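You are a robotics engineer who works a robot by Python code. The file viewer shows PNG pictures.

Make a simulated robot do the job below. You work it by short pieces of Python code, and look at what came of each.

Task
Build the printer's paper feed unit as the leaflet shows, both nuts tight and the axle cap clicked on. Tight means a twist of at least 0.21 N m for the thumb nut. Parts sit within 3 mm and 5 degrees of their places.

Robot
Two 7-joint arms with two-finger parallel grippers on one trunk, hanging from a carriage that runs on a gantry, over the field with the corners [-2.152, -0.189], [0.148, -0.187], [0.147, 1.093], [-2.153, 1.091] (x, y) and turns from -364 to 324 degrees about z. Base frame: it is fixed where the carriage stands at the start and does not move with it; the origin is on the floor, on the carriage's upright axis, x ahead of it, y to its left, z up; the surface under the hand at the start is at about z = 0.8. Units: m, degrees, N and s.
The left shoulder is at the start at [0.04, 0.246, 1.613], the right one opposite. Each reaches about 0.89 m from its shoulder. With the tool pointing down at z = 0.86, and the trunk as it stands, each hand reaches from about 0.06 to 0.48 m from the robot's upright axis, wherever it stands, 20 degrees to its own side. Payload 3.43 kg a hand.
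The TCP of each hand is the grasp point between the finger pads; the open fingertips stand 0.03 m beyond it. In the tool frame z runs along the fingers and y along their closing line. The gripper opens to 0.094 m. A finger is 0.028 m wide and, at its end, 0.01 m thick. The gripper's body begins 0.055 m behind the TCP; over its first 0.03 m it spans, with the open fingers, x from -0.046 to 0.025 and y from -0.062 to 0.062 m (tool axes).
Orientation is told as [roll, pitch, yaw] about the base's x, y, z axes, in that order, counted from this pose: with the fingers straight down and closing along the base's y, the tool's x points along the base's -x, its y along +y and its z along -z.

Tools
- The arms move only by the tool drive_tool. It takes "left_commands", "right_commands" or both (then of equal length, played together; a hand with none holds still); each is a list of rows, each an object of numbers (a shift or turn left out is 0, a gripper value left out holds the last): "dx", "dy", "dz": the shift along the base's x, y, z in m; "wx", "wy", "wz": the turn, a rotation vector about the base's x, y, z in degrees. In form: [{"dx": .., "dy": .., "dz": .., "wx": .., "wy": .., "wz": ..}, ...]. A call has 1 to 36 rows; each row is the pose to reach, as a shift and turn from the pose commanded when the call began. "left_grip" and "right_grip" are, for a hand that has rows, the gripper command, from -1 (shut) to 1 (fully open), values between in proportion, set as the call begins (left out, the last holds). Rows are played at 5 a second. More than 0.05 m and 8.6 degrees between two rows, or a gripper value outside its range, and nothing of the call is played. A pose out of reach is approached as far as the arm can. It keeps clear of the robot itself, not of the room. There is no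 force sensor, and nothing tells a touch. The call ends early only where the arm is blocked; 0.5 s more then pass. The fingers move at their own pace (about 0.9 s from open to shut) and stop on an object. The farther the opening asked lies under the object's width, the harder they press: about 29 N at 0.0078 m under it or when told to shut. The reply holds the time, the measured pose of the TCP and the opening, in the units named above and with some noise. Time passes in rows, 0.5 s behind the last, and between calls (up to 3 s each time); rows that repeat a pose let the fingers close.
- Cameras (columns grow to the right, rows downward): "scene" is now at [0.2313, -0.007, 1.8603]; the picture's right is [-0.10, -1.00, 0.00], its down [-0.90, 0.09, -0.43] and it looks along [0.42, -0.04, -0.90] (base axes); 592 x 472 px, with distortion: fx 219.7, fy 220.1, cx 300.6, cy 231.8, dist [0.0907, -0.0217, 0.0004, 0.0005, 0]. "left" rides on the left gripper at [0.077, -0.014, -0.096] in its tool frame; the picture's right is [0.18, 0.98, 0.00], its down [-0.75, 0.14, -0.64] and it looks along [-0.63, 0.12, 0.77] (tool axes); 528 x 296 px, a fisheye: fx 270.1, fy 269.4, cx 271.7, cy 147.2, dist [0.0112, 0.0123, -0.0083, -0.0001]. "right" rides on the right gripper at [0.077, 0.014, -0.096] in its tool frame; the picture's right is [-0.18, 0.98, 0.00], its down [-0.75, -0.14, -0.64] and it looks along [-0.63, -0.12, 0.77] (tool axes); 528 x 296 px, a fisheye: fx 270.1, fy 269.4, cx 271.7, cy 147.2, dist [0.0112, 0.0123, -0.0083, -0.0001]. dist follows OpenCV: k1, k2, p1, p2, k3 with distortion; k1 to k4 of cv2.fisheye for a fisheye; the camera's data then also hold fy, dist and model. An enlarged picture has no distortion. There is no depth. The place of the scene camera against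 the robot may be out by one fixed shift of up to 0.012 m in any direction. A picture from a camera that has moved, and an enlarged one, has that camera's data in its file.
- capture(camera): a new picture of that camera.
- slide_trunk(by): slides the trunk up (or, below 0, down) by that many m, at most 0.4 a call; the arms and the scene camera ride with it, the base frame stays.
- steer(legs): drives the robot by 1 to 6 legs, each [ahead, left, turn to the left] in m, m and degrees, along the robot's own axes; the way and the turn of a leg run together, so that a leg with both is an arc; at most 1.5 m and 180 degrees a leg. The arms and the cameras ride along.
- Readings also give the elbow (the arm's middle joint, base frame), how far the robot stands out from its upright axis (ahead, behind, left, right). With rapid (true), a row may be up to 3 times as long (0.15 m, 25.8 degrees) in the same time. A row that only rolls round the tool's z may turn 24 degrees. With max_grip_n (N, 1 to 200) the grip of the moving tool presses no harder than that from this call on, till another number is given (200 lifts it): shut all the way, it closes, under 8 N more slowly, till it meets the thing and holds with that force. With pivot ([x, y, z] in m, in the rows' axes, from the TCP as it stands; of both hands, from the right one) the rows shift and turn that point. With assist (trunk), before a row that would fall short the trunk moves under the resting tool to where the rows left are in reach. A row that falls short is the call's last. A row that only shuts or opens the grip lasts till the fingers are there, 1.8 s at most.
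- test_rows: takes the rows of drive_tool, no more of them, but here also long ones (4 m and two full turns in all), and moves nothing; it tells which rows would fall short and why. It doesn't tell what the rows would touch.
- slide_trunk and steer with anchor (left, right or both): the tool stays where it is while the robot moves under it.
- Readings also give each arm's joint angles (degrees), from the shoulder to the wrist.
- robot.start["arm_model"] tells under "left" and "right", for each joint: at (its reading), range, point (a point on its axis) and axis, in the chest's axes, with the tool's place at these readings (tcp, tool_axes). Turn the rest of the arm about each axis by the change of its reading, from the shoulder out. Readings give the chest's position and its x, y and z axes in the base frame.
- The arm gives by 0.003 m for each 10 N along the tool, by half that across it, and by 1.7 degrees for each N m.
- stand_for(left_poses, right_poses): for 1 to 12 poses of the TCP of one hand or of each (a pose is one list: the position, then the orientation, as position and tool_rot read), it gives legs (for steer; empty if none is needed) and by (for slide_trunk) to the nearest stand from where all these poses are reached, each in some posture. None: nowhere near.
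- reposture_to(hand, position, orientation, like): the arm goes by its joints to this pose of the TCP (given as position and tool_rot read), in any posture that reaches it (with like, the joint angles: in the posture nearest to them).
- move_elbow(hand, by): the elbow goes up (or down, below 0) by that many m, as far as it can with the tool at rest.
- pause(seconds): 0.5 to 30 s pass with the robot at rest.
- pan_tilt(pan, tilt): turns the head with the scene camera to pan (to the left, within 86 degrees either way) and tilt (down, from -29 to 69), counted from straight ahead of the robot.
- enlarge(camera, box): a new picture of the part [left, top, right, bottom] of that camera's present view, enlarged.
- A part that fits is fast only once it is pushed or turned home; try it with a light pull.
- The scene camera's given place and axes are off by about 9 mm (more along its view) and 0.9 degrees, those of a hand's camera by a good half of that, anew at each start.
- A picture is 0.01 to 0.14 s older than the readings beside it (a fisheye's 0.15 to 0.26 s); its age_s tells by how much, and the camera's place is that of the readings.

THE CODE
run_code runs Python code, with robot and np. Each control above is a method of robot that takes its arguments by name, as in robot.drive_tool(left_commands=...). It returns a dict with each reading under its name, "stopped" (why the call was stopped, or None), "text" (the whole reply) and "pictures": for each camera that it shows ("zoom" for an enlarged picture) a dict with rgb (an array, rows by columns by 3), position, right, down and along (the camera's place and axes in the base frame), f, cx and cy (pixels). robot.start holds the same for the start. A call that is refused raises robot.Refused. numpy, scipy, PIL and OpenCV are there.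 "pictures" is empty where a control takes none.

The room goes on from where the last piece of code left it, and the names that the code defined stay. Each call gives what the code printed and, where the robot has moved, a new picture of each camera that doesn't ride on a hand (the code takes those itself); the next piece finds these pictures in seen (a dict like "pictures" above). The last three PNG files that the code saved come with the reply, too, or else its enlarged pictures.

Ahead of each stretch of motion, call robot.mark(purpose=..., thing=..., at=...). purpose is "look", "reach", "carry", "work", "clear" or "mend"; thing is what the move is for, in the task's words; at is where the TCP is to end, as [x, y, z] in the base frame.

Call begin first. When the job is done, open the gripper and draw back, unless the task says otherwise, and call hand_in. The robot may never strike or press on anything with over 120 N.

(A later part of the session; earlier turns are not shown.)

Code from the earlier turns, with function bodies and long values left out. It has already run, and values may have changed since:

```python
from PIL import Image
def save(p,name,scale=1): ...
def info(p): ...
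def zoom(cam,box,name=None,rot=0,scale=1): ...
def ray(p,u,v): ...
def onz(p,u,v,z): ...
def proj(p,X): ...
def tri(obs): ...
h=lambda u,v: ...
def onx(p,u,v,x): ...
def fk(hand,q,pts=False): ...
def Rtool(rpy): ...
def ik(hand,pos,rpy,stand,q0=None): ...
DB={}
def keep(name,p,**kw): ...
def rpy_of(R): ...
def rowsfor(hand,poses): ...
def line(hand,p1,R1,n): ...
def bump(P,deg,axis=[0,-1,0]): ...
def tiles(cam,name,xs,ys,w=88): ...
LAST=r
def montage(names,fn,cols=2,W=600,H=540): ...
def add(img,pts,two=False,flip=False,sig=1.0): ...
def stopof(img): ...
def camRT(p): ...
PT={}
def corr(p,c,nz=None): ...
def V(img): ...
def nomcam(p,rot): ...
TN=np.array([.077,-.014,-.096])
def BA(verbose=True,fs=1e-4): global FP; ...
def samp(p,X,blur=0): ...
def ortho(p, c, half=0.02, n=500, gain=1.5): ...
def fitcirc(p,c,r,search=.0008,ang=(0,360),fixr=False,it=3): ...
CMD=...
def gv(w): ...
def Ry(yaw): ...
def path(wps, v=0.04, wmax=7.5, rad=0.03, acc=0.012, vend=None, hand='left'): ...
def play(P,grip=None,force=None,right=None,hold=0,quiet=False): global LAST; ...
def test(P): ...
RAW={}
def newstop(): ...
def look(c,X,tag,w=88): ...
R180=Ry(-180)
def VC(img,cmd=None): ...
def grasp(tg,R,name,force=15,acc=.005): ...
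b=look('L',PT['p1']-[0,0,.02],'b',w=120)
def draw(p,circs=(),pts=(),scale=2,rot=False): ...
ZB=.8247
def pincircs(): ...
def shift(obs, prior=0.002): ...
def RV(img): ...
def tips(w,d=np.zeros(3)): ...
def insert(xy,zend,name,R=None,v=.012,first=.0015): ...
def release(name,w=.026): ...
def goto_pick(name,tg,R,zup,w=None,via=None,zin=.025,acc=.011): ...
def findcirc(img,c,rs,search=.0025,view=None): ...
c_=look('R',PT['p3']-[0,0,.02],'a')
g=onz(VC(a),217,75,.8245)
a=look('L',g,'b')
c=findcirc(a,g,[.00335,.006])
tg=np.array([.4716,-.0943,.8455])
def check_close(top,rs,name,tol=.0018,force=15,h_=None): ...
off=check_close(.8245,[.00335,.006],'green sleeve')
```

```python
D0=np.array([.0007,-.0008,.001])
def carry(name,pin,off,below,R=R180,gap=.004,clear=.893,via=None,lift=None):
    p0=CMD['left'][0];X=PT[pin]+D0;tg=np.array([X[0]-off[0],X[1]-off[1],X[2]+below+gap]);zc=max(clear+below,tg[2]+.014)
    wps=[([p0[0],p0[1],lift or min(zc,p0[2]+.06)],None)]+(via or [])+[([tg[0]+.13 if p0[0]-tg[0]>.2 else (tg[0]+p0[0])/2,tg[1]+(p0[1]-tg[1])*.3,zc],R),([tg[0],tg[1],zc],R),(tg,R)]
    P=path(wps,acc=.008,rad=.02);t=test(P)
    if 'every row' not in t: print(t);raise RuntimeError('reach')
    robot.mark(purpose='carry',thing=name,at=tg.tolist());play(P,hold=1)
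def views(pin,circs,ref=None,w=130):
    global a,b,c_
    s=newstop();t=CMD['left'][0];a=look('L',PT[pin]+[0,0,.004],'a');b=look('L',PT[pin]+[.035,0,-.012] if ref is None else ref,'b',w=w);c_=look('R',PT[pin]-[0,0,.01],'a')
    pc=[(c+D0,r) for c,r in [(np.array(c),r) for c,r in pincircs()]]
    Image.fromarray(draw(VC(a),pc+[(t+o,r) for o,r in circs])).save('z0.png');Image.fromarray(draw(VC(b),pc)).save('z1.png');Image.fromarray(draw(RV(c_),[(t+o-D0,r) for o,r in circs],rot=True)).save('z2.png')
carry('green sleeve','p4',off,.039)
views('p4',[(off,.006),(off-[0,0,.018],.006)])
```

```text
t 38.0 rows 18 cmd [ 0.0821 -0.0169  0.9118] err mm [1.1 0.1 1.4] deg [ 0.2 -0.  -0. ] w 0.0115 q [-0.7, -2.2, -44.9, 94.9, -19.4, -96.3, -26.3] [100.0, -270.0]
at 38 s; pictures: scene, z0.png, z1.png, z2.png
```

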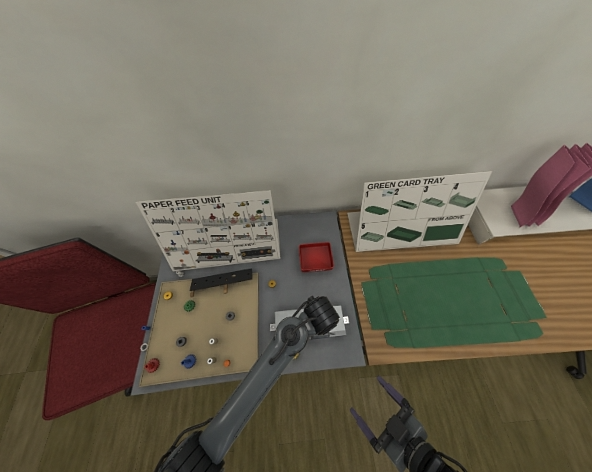

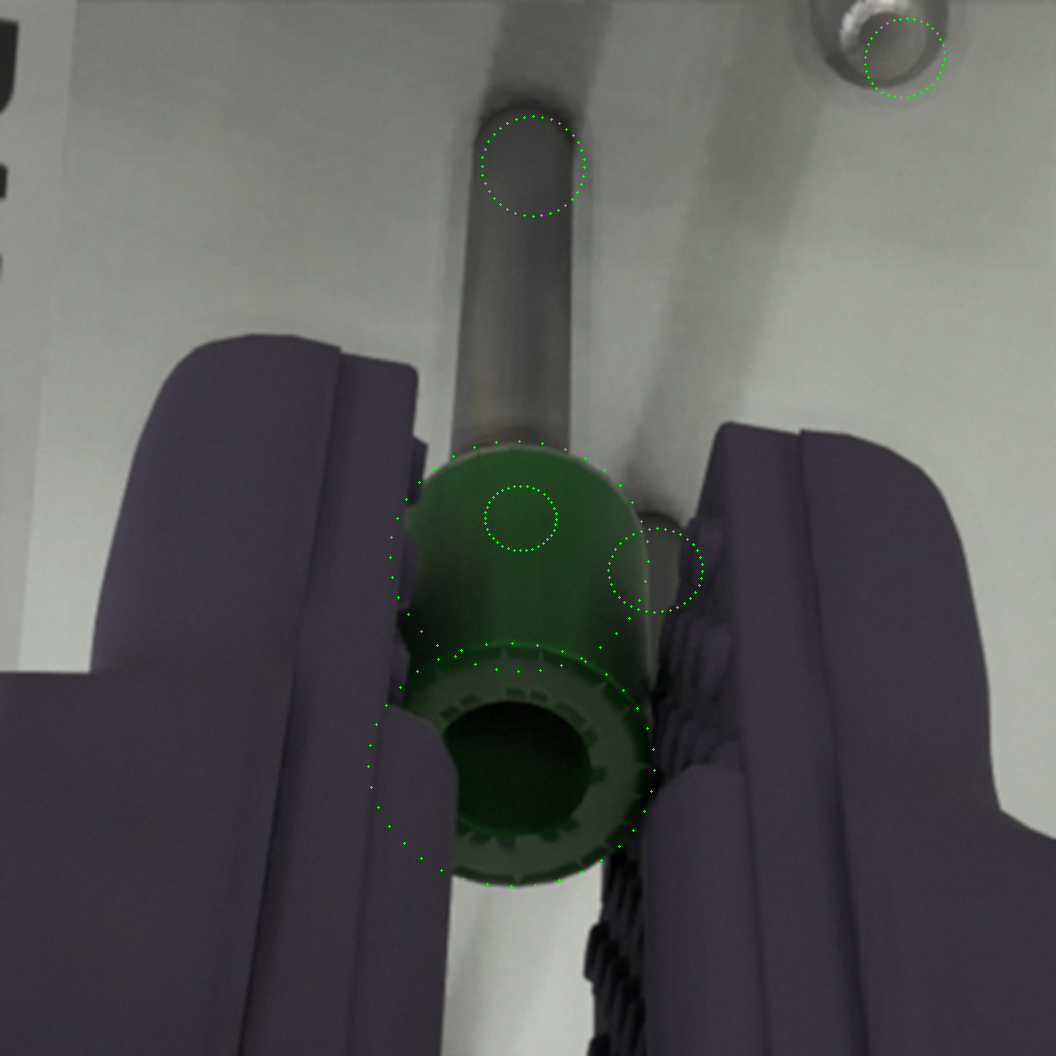

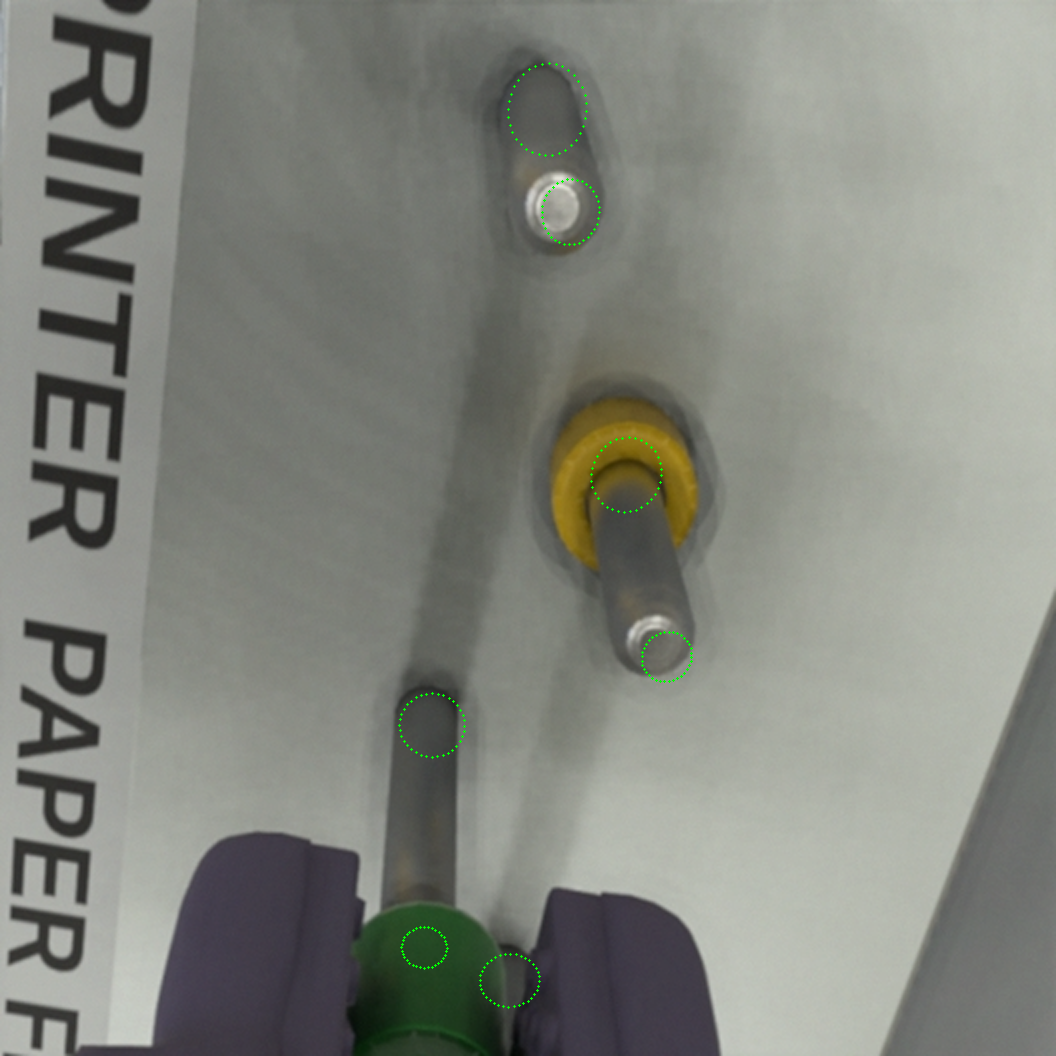

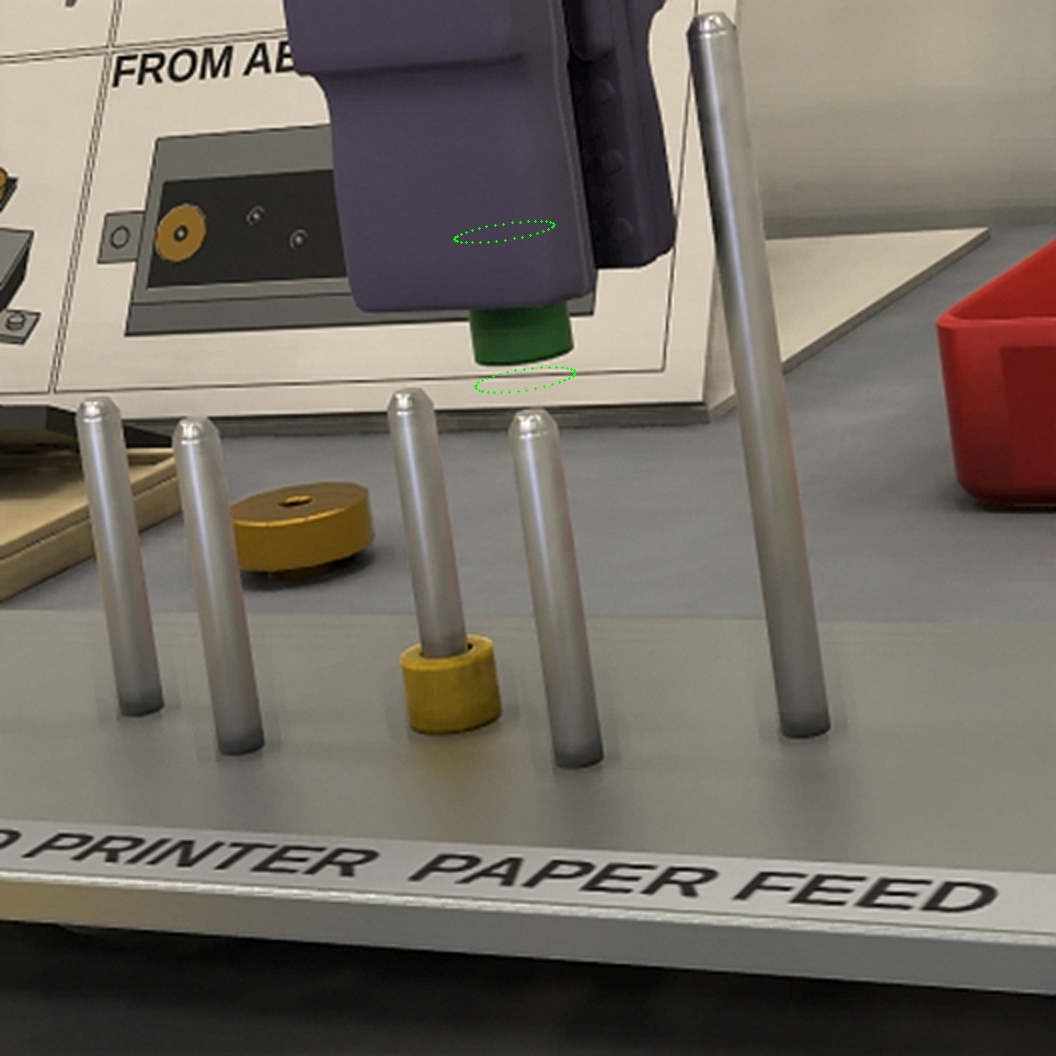

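```python
def Rpix(u,v): return 527-(u/2-.25),527-(v/2-.25)
def align(pin,off,d,rpart=None,rpin=None):
    # returns the correction of the TCP; off = part's axis from the TCP; rpart, rpin = pixels in the turned side picture
    t=CMD['left'][0];e=(PT[pin]+d-(t+off))[:2];print('left view: move',(e*1000).round(2))
    if rpart is not None:
        p=RV(c_);X=PT[pin];n=X-p['position'];n[2]=0;n/=np.linalg.norm(n);u=np.array([-n[1],n[0],0])
        def hit(uv): o,dd=ray(p,*Rpix(*uv));return o+dd*((X-o)@n)/(dd@n)
        A,B=hit(rpart),hit(rpin);lat=(B-A)@u;print('side view: lateral',round(lat*1000,2),'(left view says',round(e@u[:2]*1000,2),') gap',round((A-B)[2]*1000,2),'pin seen off',((B-X)*1000).round(2),'bottom below TCP',round((t[2]-d[2]-(A-B)[2]-X[2])*1000,1))
        e=np.array([(lat-u[1]*e[1])/u[0],e[1]]);print('both: move',(e*1000).round(2))
    return t[:2]+e
d=shift([(VC(b),'p2',559,208),(VC(b),'p3',656,649),(VC(a),'p3',885,38),(VC(a),'p4b',524,157),(VC(b),'p4b',426,719)])
xy=align('p4',off,d,(524,352),(533,413))
```

```text
shift mm [ 0.48 -0.23 -1.18] res [-0.1 -0.2 -0.4 -1.1  0.6  2.3 -0.4 -1.4 -0.1 -0.8]
left view: move [-0.22  0.57]
side view: lateral -0.03 (left view says 0.09 ) gap 7.47 pin seen off [-0.3  -0.18 -0.21] bottom below TCP 37.7
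both: move [-0.37  0.57]
at 38 s; pictures: none, as the robot has not moved
```

```python
insert(xy,.8635,'green sleeve')
def inspect(pin,dz=-.02):
    global a,c_
    s=newstop();a=look('L',CMD['left'][0]-[0,0,.03],'a',w=110);c_=look('R',PT[pin]+[0,0,dz],'a')
    montage([draw(VC(a),scale=1),draw(RV(c_),rot=True,scale=1)],'z0.png')
inspect('p4')
```

```text
t 40.3 rows 11 cmd [ 0.0817 -0.0163  0.8635] err mm [0.7 0.6 1. ] deg [ 0.2 -0.1 -0.1] w 0.0115 q [1.4, -0.8, -47.5, 86.9, -18.4, -88.4, -24.7] [280.0, -160.0]
at 40 s; pictures: scene, z0.png
```

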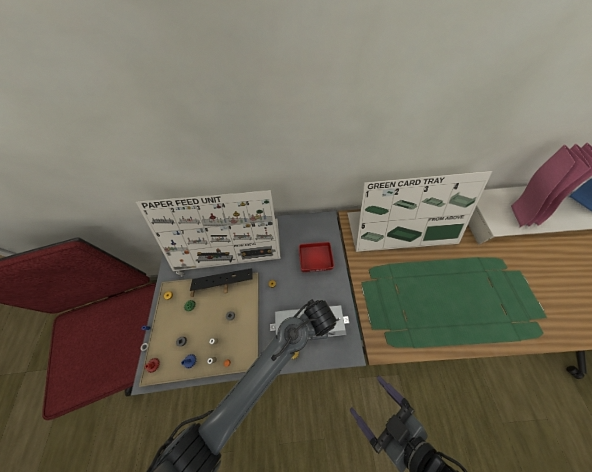

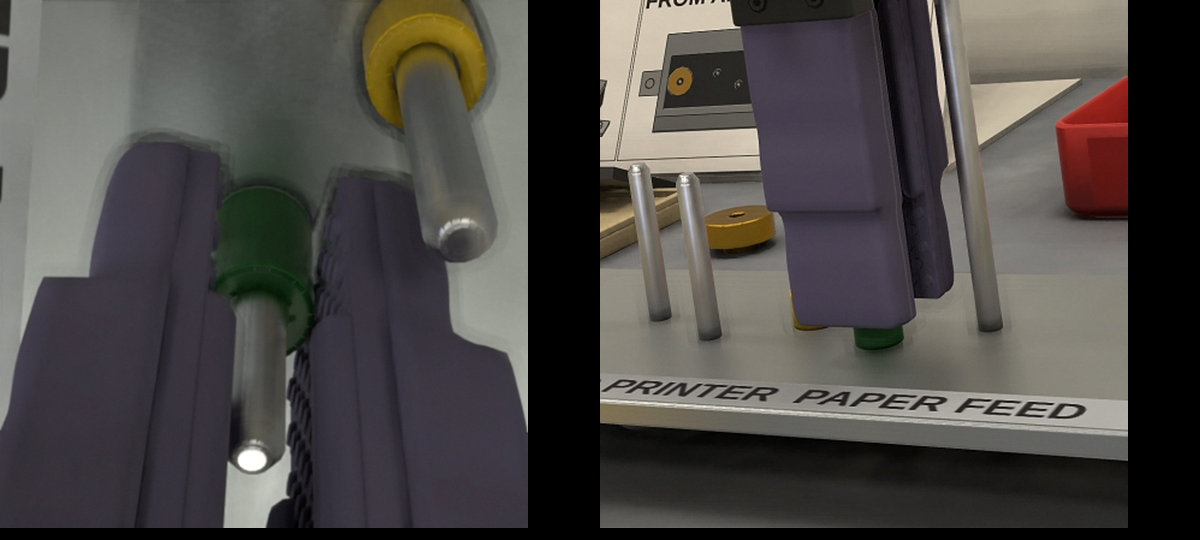

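```python
release('green sleeve')
def hover_pick(key,name,rs,R=R180,zup=.925,w=None,above=.016,via=None):
    global a,c_
    goto_pick(name,np.r_[PT[key][:2],PT[key][2]+.03+above],R,zup,w=w,via=via)
    s=newstop();a=look('L',PT[key],'a');c_=look('R',PT['p3']-[0,0,.02],'a')
    c=findcirc(a,PT[key],rs);print('moved mm',((c-PT[key])*1000).round(1))
    montage([draw(VC(a),[(c,r) for r in rs],scale=1),draw(RV(c_),rot=True,scale=1)],'z0.png');return c
c=hover_pick('bsl','blue sleeve',[.00335,.006],via=[([.45,-.05,.925],R180)])
```

```text
t 45.5 rows 22 cmd [ 0.6577 -0.0664  0.8719] err mm [ 0.4  0.3 -0.3] deg [ 0.3 -0.1 -0.1] w 0.0252 q [2.6, 3.4, 46.2, 85.1, -30.6, -89.3, -106.3] [160.0, -360.0]
  circ [ 0.6603 -0.0647  0.8259] D 6.68 q 0.29
  circ [ 0.6601 -0.0648  0.8259] D 11.52 q 0.24
moved mm [2.5 1.6 0. ]
at 46 s; pictures: scene, z0.png
```

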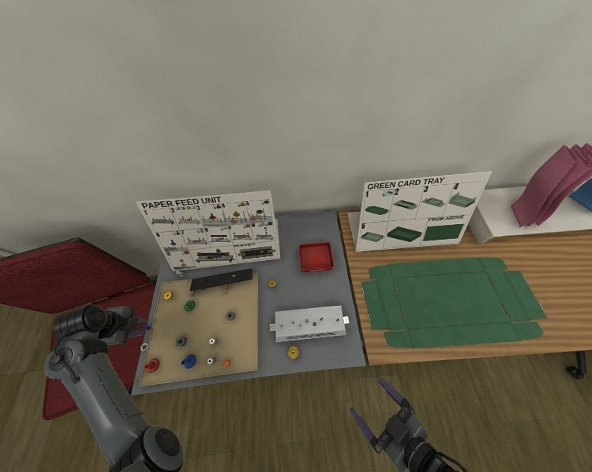

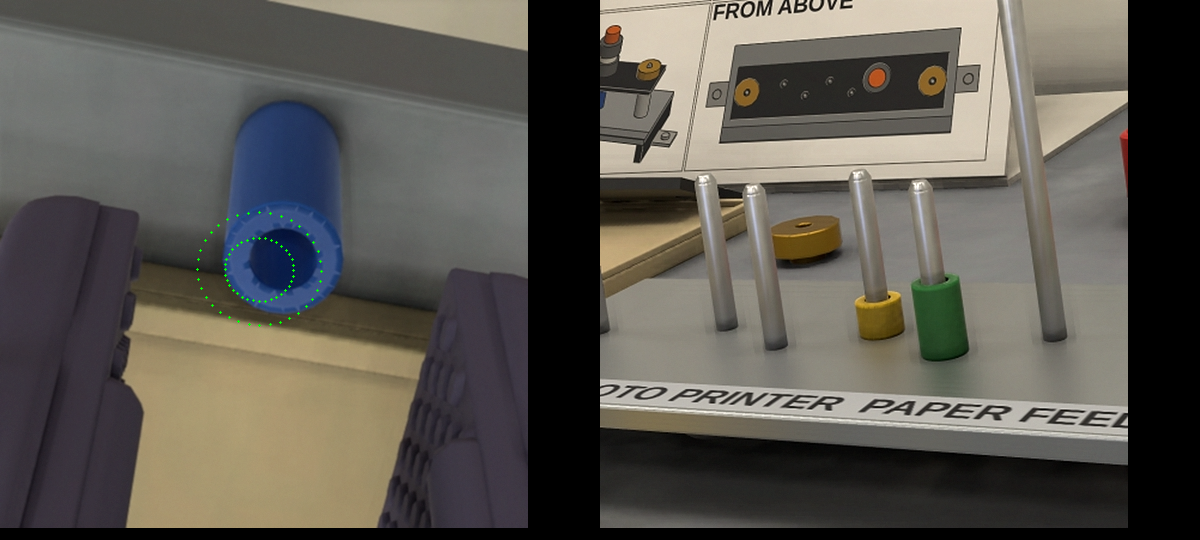

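```python
g=onz(VC(a),284,257,.8259);c=findcirc(a,g,[.00335,.006],.001);print(c,np.array(DB[a]['position'])-(CMD['left'][0]+CMD['left'][1]@TN))
Image.fromarray(draw(VC(a),[(c,.006),(c-[0,0,.0255],.006)])).save('z0.png')
p=RV(c_);
Image.fromarray(draw(p,[([*PT['p3'][:2],ZB+z],.006) for z in (0,.0085)]+[([*PT['p4'][:2],ZB+z],.006) for z in (0,.017)]+pincircs(),rot=True)).save('z1.png')
```

```text
circ [ 0.6617 -0.0669  0.8259] D 6.52 q 0.99
  circ [ 0.6619 -0.0668  0.8259] D 11.76 q 0.86
[ 0.6618 -0.0668  0.8259] [-0.0006 -0.001   0.0014]
at 46 s; pictures: z0.png, z1.png
```

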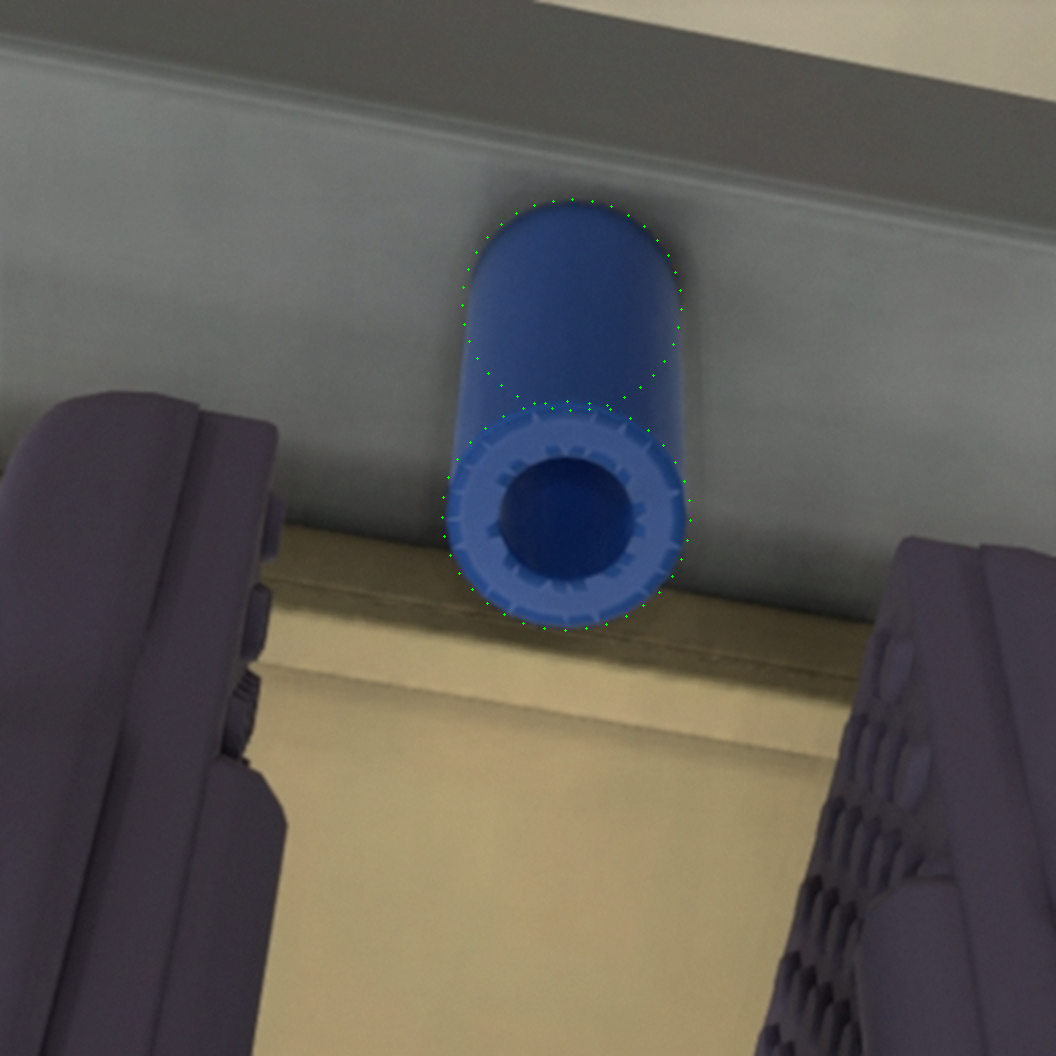

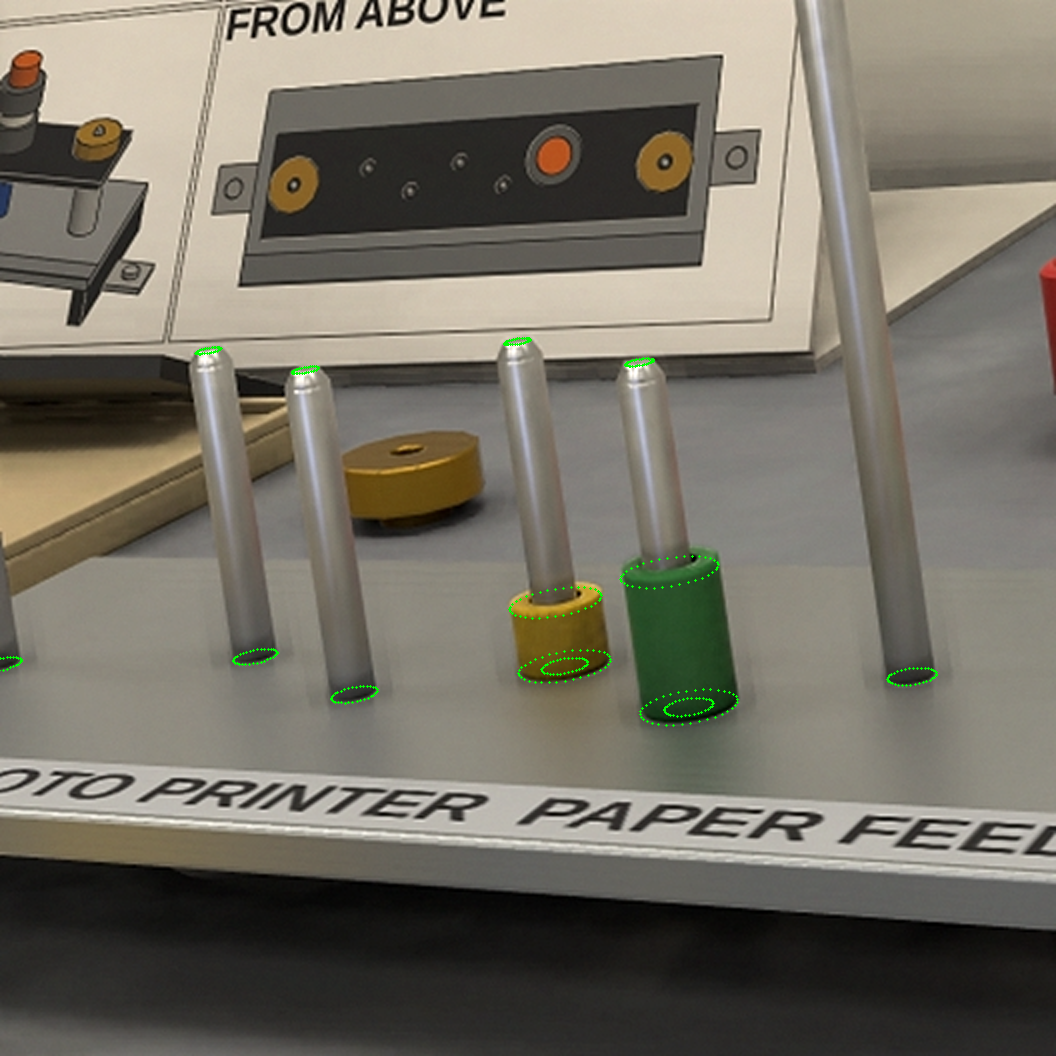

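```python
def findcirc(img,c,rs,search=.005,view=None,depth=True):
    p=VC(img) if view is None else view;c=np.array(c,float)
    th=np.linspace(0,2*np.pi,40,endpoint=False);U=np.c_[np.cos(th),np.sin(th),0*th];g=np.arange(-search,search+1e-9,.00025)
    D=np.stack(np.meshgrid(g,g,[0.],indexing='ij'),-1).reshape(-1,3);sc=0
    for r in rs:
        A=samp(p,c+D[:,None]+U[None]*(r-.0003),.7);B=samp(p,c+D[:,None]+U[None]*(r+.0003),.7);sc=sc+np.sqrt(np.nan_to_num(np.linalg.norm(A-B,axis=-1))).mean(1)
    c=c+D[sc.argmax()];out=[];S=[];Wt=[]
    for r in rs:
        cc,rr,q=fitcirc(p,c,r,.0006);print('  circ',cc,'D',round(rr*2000,2),'q',round(q,2));out.append(cc);S.append(r/rr);Wt.append(q**2*r)
    c=np.average(out,0,Wt);sc=np.average(S,0,Wt);c2=p['position']+(c-p['position'])*sc;print('  by size',c2)
    return c
def down(tg,name,R=None):
    tg=np.array(tg,float);p0=CMD['left'][0];R=CMD['left'][1] if R is None else R;robot.mark(purpose='reach',thing=name,at=tg.tolist())
    play(path([([tg[0],tg[1],p0[2]-.008],R),(tg,R)],v=.015,acc=.004,rad=.006),hold=1)
down([.6603,-.0667,.8415],'blue sleeve')
off=check_close(.8235,[.00333,.006],'blue sleeve')
```

```text
t 47.0 rows 7 cmd [ 0.6603 -0.0667  0.8415] err mm [0.5 0.9 1. ] deg [ 0.3 -0.1 -0.1] w 0.0252 q [1.7, 6.1, 43.3, 78.8, -29.1, -83.4, -105.2] [160.0, -360.0]
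  circ [ 0.6578 -0.0669  0.8235] D 6.79 q 0.82
  circ [ 0.658  -0.0669  0.8235] D 12.21 q 0.67
  by size [ 0.6592 -0.0667  0.8254]
before [ -2.4   -0.17 -18.  ]
at 47 s; pictures: scene, z0.png
```

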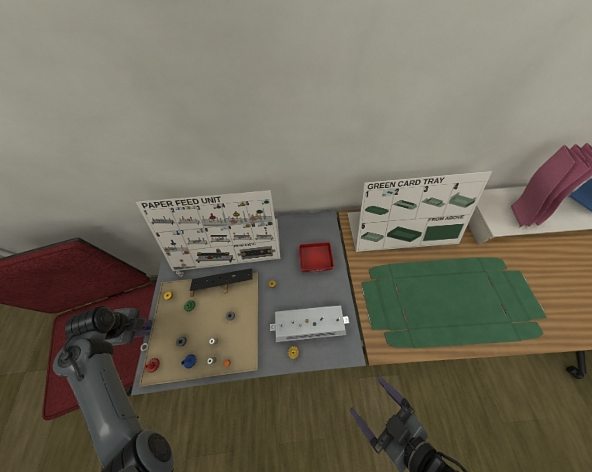

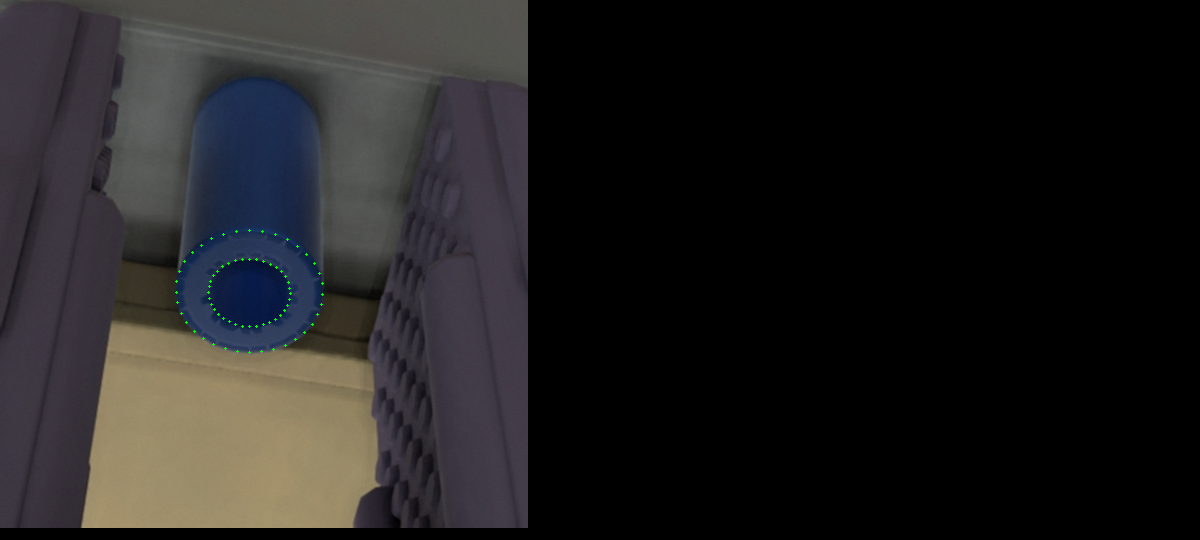

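```python
def close(top,rs,force=15):
    global a
    t=CMD['left'][0];play([CMD['left']],grip=-1,force=force)
    s=newstop();a=look('L',[*t[:2],top],'a');c=findcirc(a,[*t[:2],top],rs,.003);print('held',((c-t)*1000).round(2));Image.fromarray(draw(VC(a),[(c,r) for r in rs],scale=1)).save('z0.png');return c-t
_path=path
def path(wps,soft=True,**kw):
    P=_path(wps,**kw)
    if soft and len(P)>2:
        (pa,Ra),(pb,Rb)=P[-2],P[-1];P=P[:-1]+[(pb+(pa-pb)*.25,Rb),P[-1]]
    return P
off=close(.8254,[.00333,.006])
D0=np.array([.0006,-.0005,0])
carry('blue sleeve','p5',off,-off[2]+.027,via=[([.58,-.06,.925],R180)])
views('p5',[(off,.006),(off-[0,0,.027],.006)],ref=PT['p4']+[.005,0,-.01])
```

```text
t 48.6 rows 1 cmd [ 0.6603 -0.0667  0.8415] err mm [0.6 0.9 1. ] deg [ 0.2 -0.1 -0.1] w 0.0108 q [1.7, 6.1, 43.3, 78.8, -29.1, -83.4, -105.2] [160.0, -360.0]
  circ [ 0.6576 -0.0668  0.8254] D 6.81 q 0.54
  circ [ 0.6576 -0.067   0.8254] D 11.76 q 0.33
  by size [ 0.6579 -0.0668  0.8259]
held [ -2.69  -0.2  -16.1 ]
t 53.7 rows 24 cmd [ 0.0611 -0.0289  0.9593] err mm [-0.5  1.2  0.5] deg [ 0.3 -0.1 -0.1] w 0.0108 q [1.5, -5.9, -46.4, 97.4, -13.5, -103.2, -30.8] [40.0, 0.0]
at 54 s; pictures: scene, z0.png, z1.png, z2.png
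```

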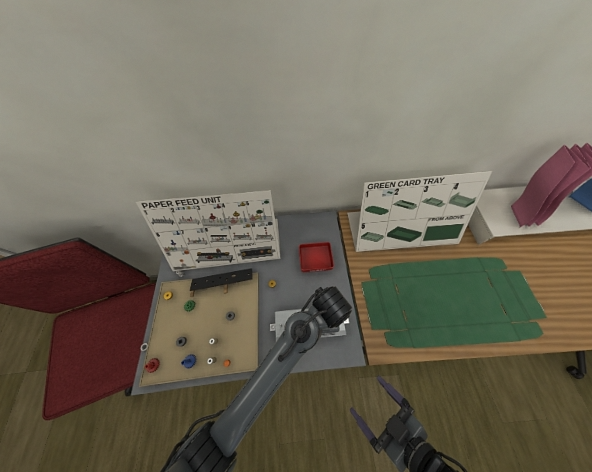

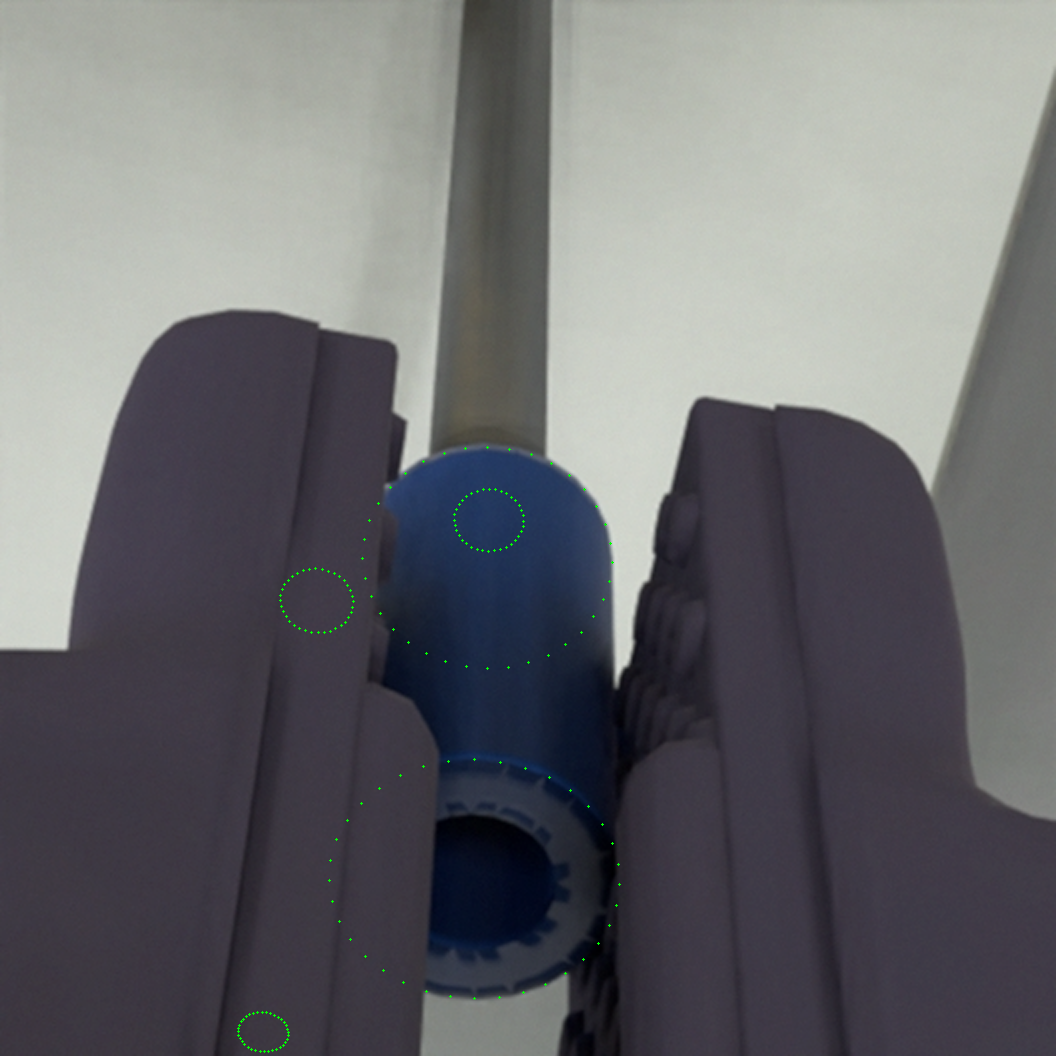

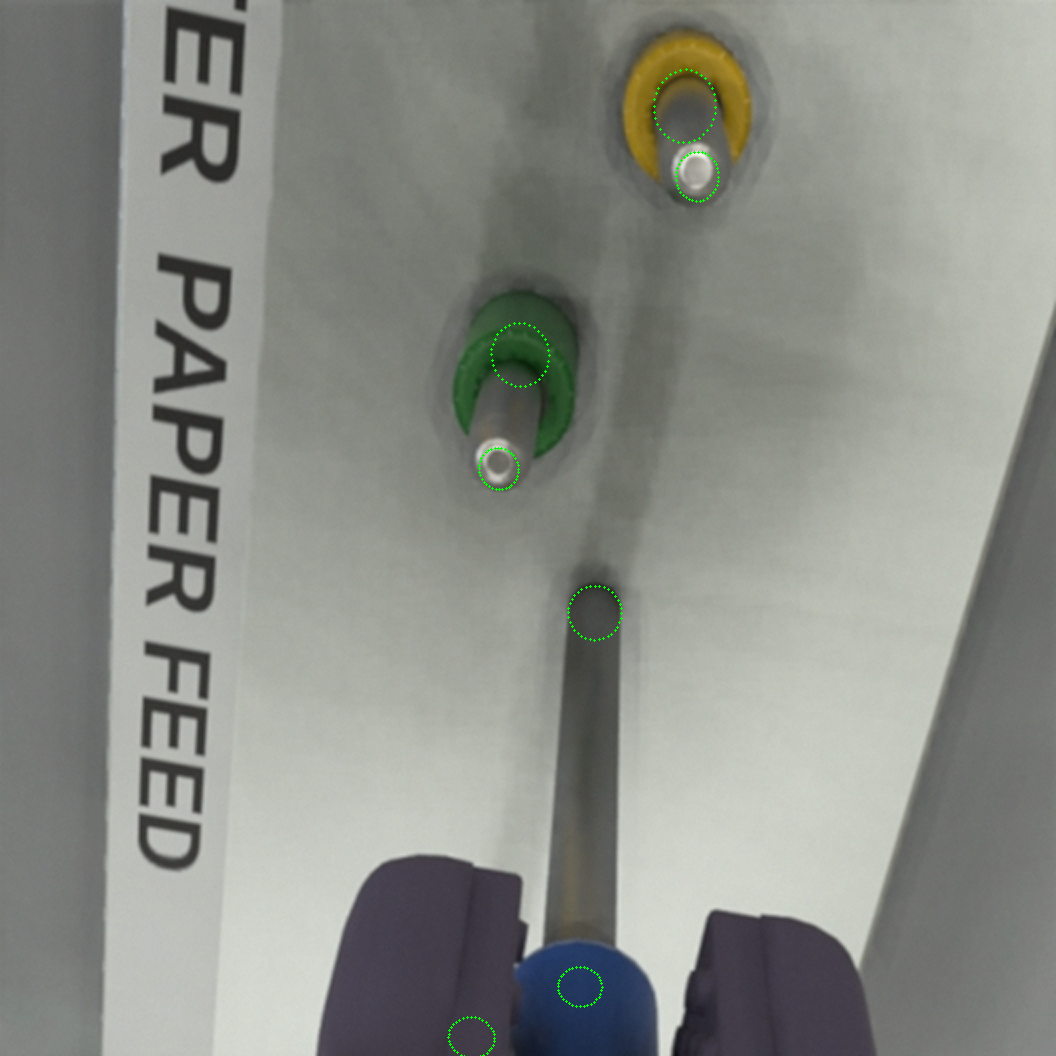

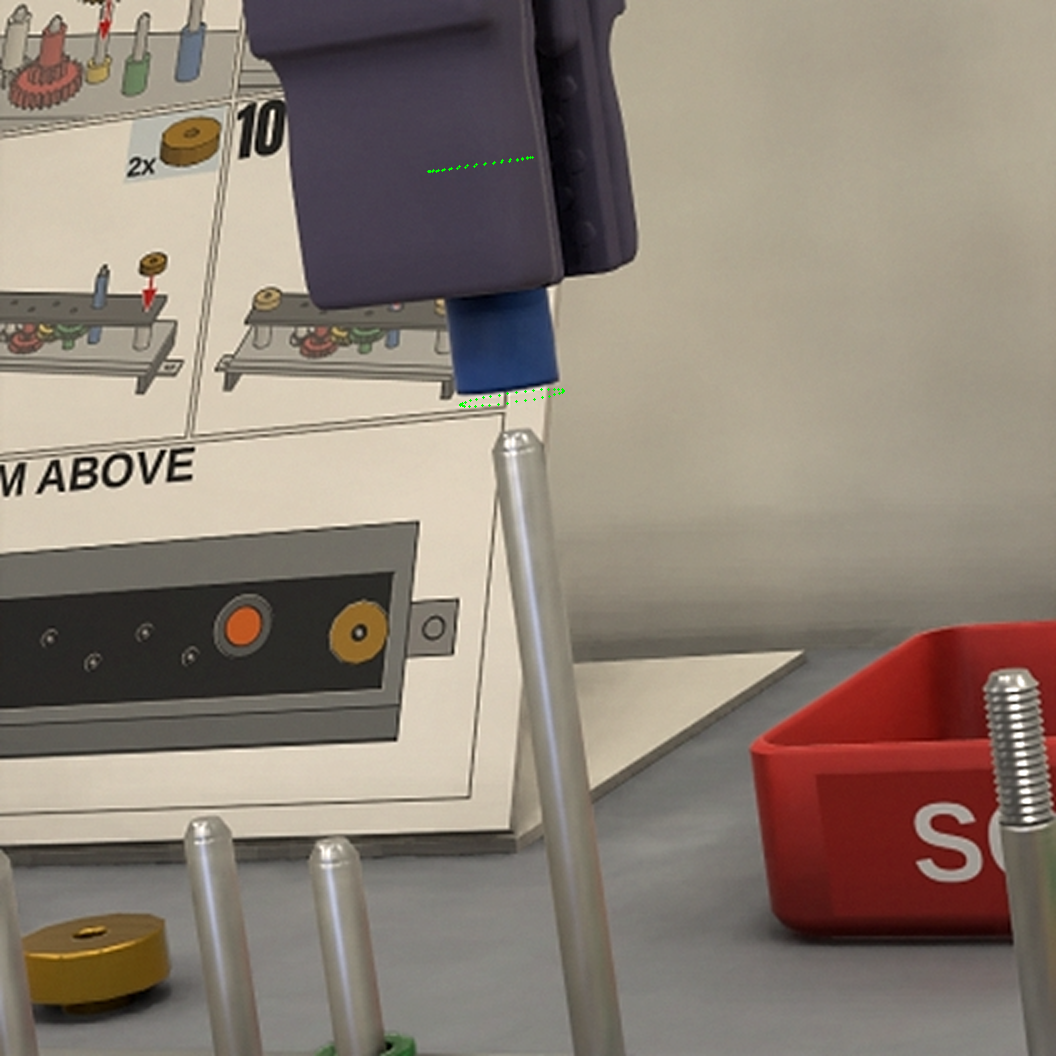

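```python
d=shift([(VC(b),'p3',695,171),(VC(b),'p4',498,463),(VC(b),'p5b',594,610)])
xy=align('p5',off,d,(508,386),(518,433))
insert(xy,.8695,'blue sleeve',v=.02)
inspect('p5',-.055)
```

```text
shift mm [ 0.91 -0.34 -0.24] res [ 0.4  0.1 -0.3  0.3 -0.1 -0.5]
left view: move [0.31 0.16]
side view: lateral -0.41 (left view says 0.35 ) gap 5.53 pin seen off [-0.14 -0.07 -0.19] bottom below TCP 41.8
both: move [-0.53  0.16]
t 56.8 rows 14 cmd [ 0.0605 -0.0287  0.8695] err mm [1.4 0.1 0.4] deg [ 0.2 -0.1 -0.1] w 0.0108 q [3.7, -3.8, -48.9, 83.5, -12.9, -88.8, -28.7] [280.0, -120.0]
at 57 s; pictures: scene, z0.png
```

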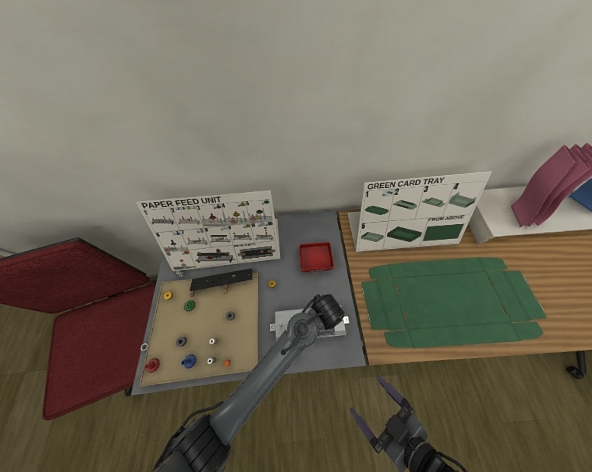

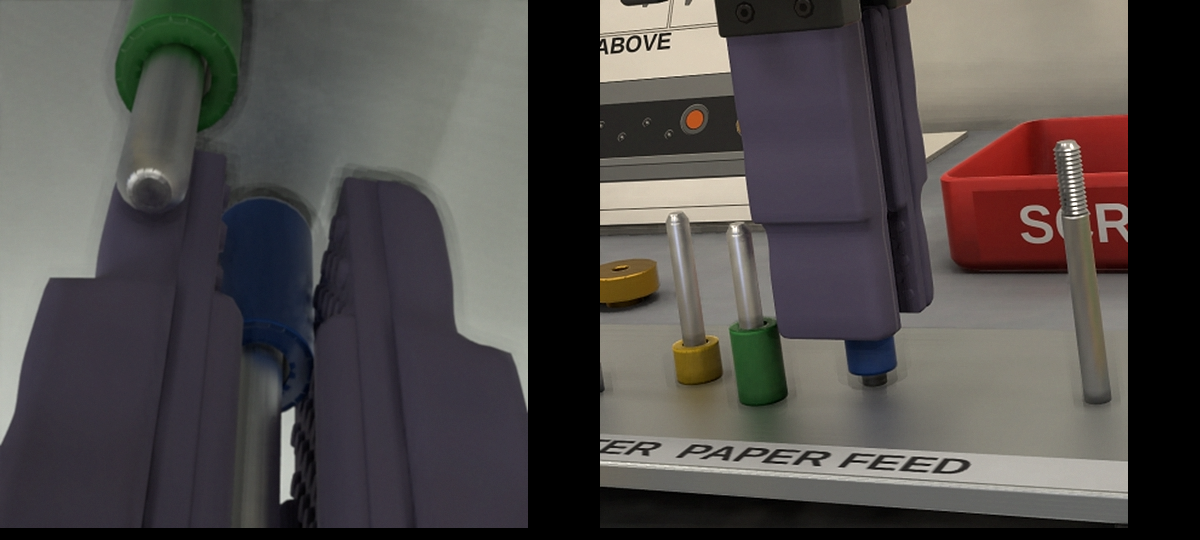

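```python
def release(name,w=.026,dz=0):
    t=CMD['left'][0]-[0,0,dz];robot.mark(purpose='clear',thing=name,at=t.tolist())
    play([(t,CMD['left'][1])]*(3 if dz else 1),grip=gv(w),quiet=True)
lp=[tri([(V('R0a'),72,370),(V('S1a'),496,92),(V('S0e'),*h(780,220)),(V('L0b'),139,271)]),tri([(V('R1a'),65,408),(V('S0e'),*h(980,165))])];print(lp)
release('blue sleeve',dz=.002)
t=CMD['left'][0]
c=hover_pick('pinion','white pinion',[.00333,.006],R=Ry(-90),zup=.925,via=[([t[0]+.07,t[1],.928],R180),([.40,-.15,.92],Ry(-140))])
```

```text
[(array([ 0.6109, -0.2617,  0.805 ]), [np.float64(0.0009291597450081956), np.float64(0.000617304901569015), np.float64(0.00036199911004241344), np.float64(0.0005021140862222221)]), (array([ 0.5948, -0.3062,  0.8796]), [np.float64(0.0010518567527161087), np.float64(0.0010518567527161805)])]
t 62.4 rows 24 cmd [ 0.5768 -0.2467  0.8805] err mm [0.  1.1 0.4] deg [ 0.   0.  -0.3] w 0.0262 q [22.5, 7.6, 19.0, 61.0, 6.2, -84.6, -27.4] [300.0, -340.0]
  circ [ 0.5768 -0.2479  0.8345] D 6.8 q 0.82
  circ [ 0.5768 -0.2479  0.8345] D 11.96 q 0.83
  by size [ 0.5767 -0.2475  0.8352]
moved mm [ 0.  -1.2  0. ]
at 62 s; pictures: scene, z0.png
```

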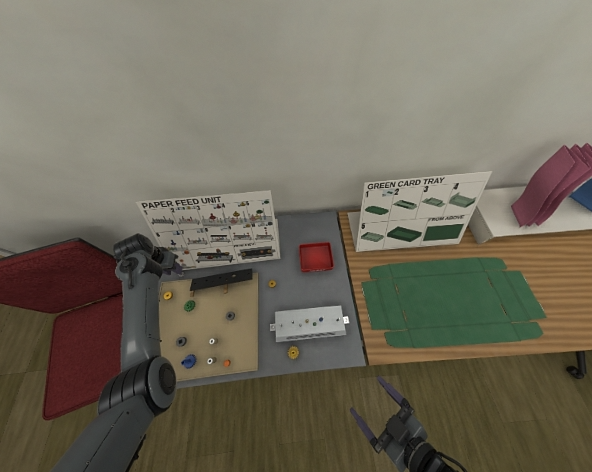

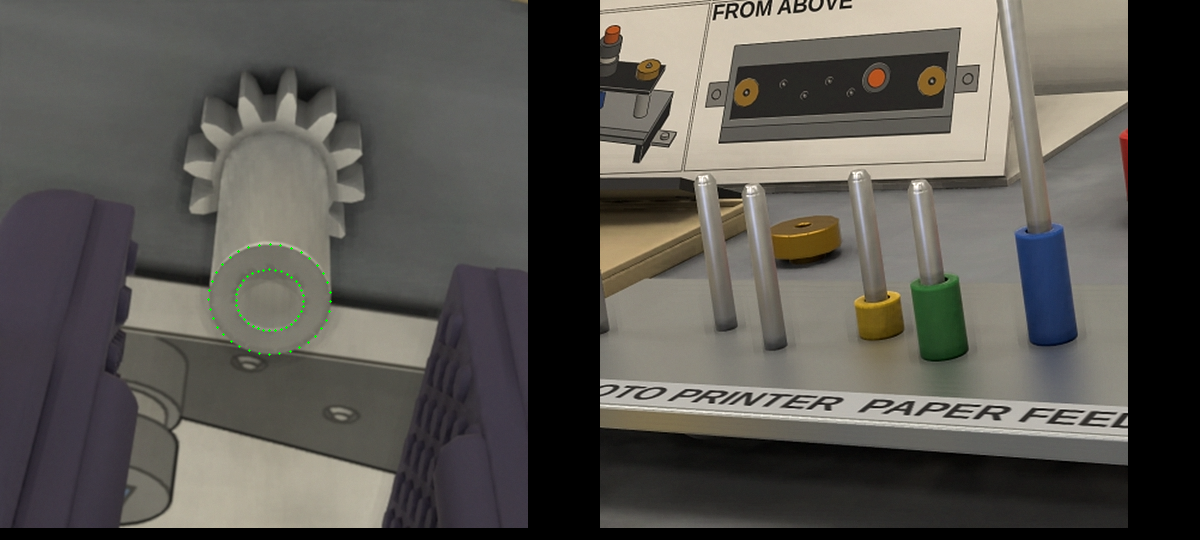

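```python
down([.5768,-.2476,.851],'white pinion')
offw=close(.8345,[.00333,.006])
def turn(off,R0_,R1_): return R1_@R0_.T@off
off=turn(offw,CMD['left'][1],R180);print(off)
if LAST['left_gripper_width']>.009:
    carry('white pinion','p1',off,-off[2]+.036,via=[([.50,-.19,.935],Ry(-115))])
    views('p1',[(off,.006),(off-[0,0,.036],.0105),(off-[0,0,.027],.0105)],ref=PT['s1']+[0,0,-.02])
```

```text
t 64.4 rows 8 cmd [ 0.5768 -0.2476  0.851 ] err mm [-0.4  0.8  0.6] deg [-0.1  0.  -0.3] w 0.0262 q [24.2, 7.9, 19.3, 53.7, 5.6, -79.0, -27.1] [300.0, -330.0]
t 65.7 rows 1 cmd [ 0.5768 -0.2476  0.851 ] err mm [-0.5  0.8  0.6] deg [-0.1  0.  -0.2] w 0.0113 q [24.2, 7.9, 19.3, 53.7, 5.7, -79.0, -27.0] [300.0, -330.0]
  circ [ 0.5769 -0.2472  0.8345] D 6.79 q 0.56
  circ [ 0.5769 -0.2472  0.8345] D 12.0 q 0.54
  by size [ 0.5768 -0.2467  0.8352]
held [  0.07   0.38 -16.5 ]
[ 0.0004 -0.0001 -0.0165]
t 70.8 rows 25 cmd [ 0.1565 -0.0287  0.9241] err mm [0.2 0.5 0.9] deg [ 0.  -0.1  0.2] w 0.0113 q [-6.9, 1.4, -34.5, 104.7, -19.6, -98.7, -36.5] [120.0, -270.0]
at 71 s; pictures: scene, z0.png, z1.png, z2.png
```

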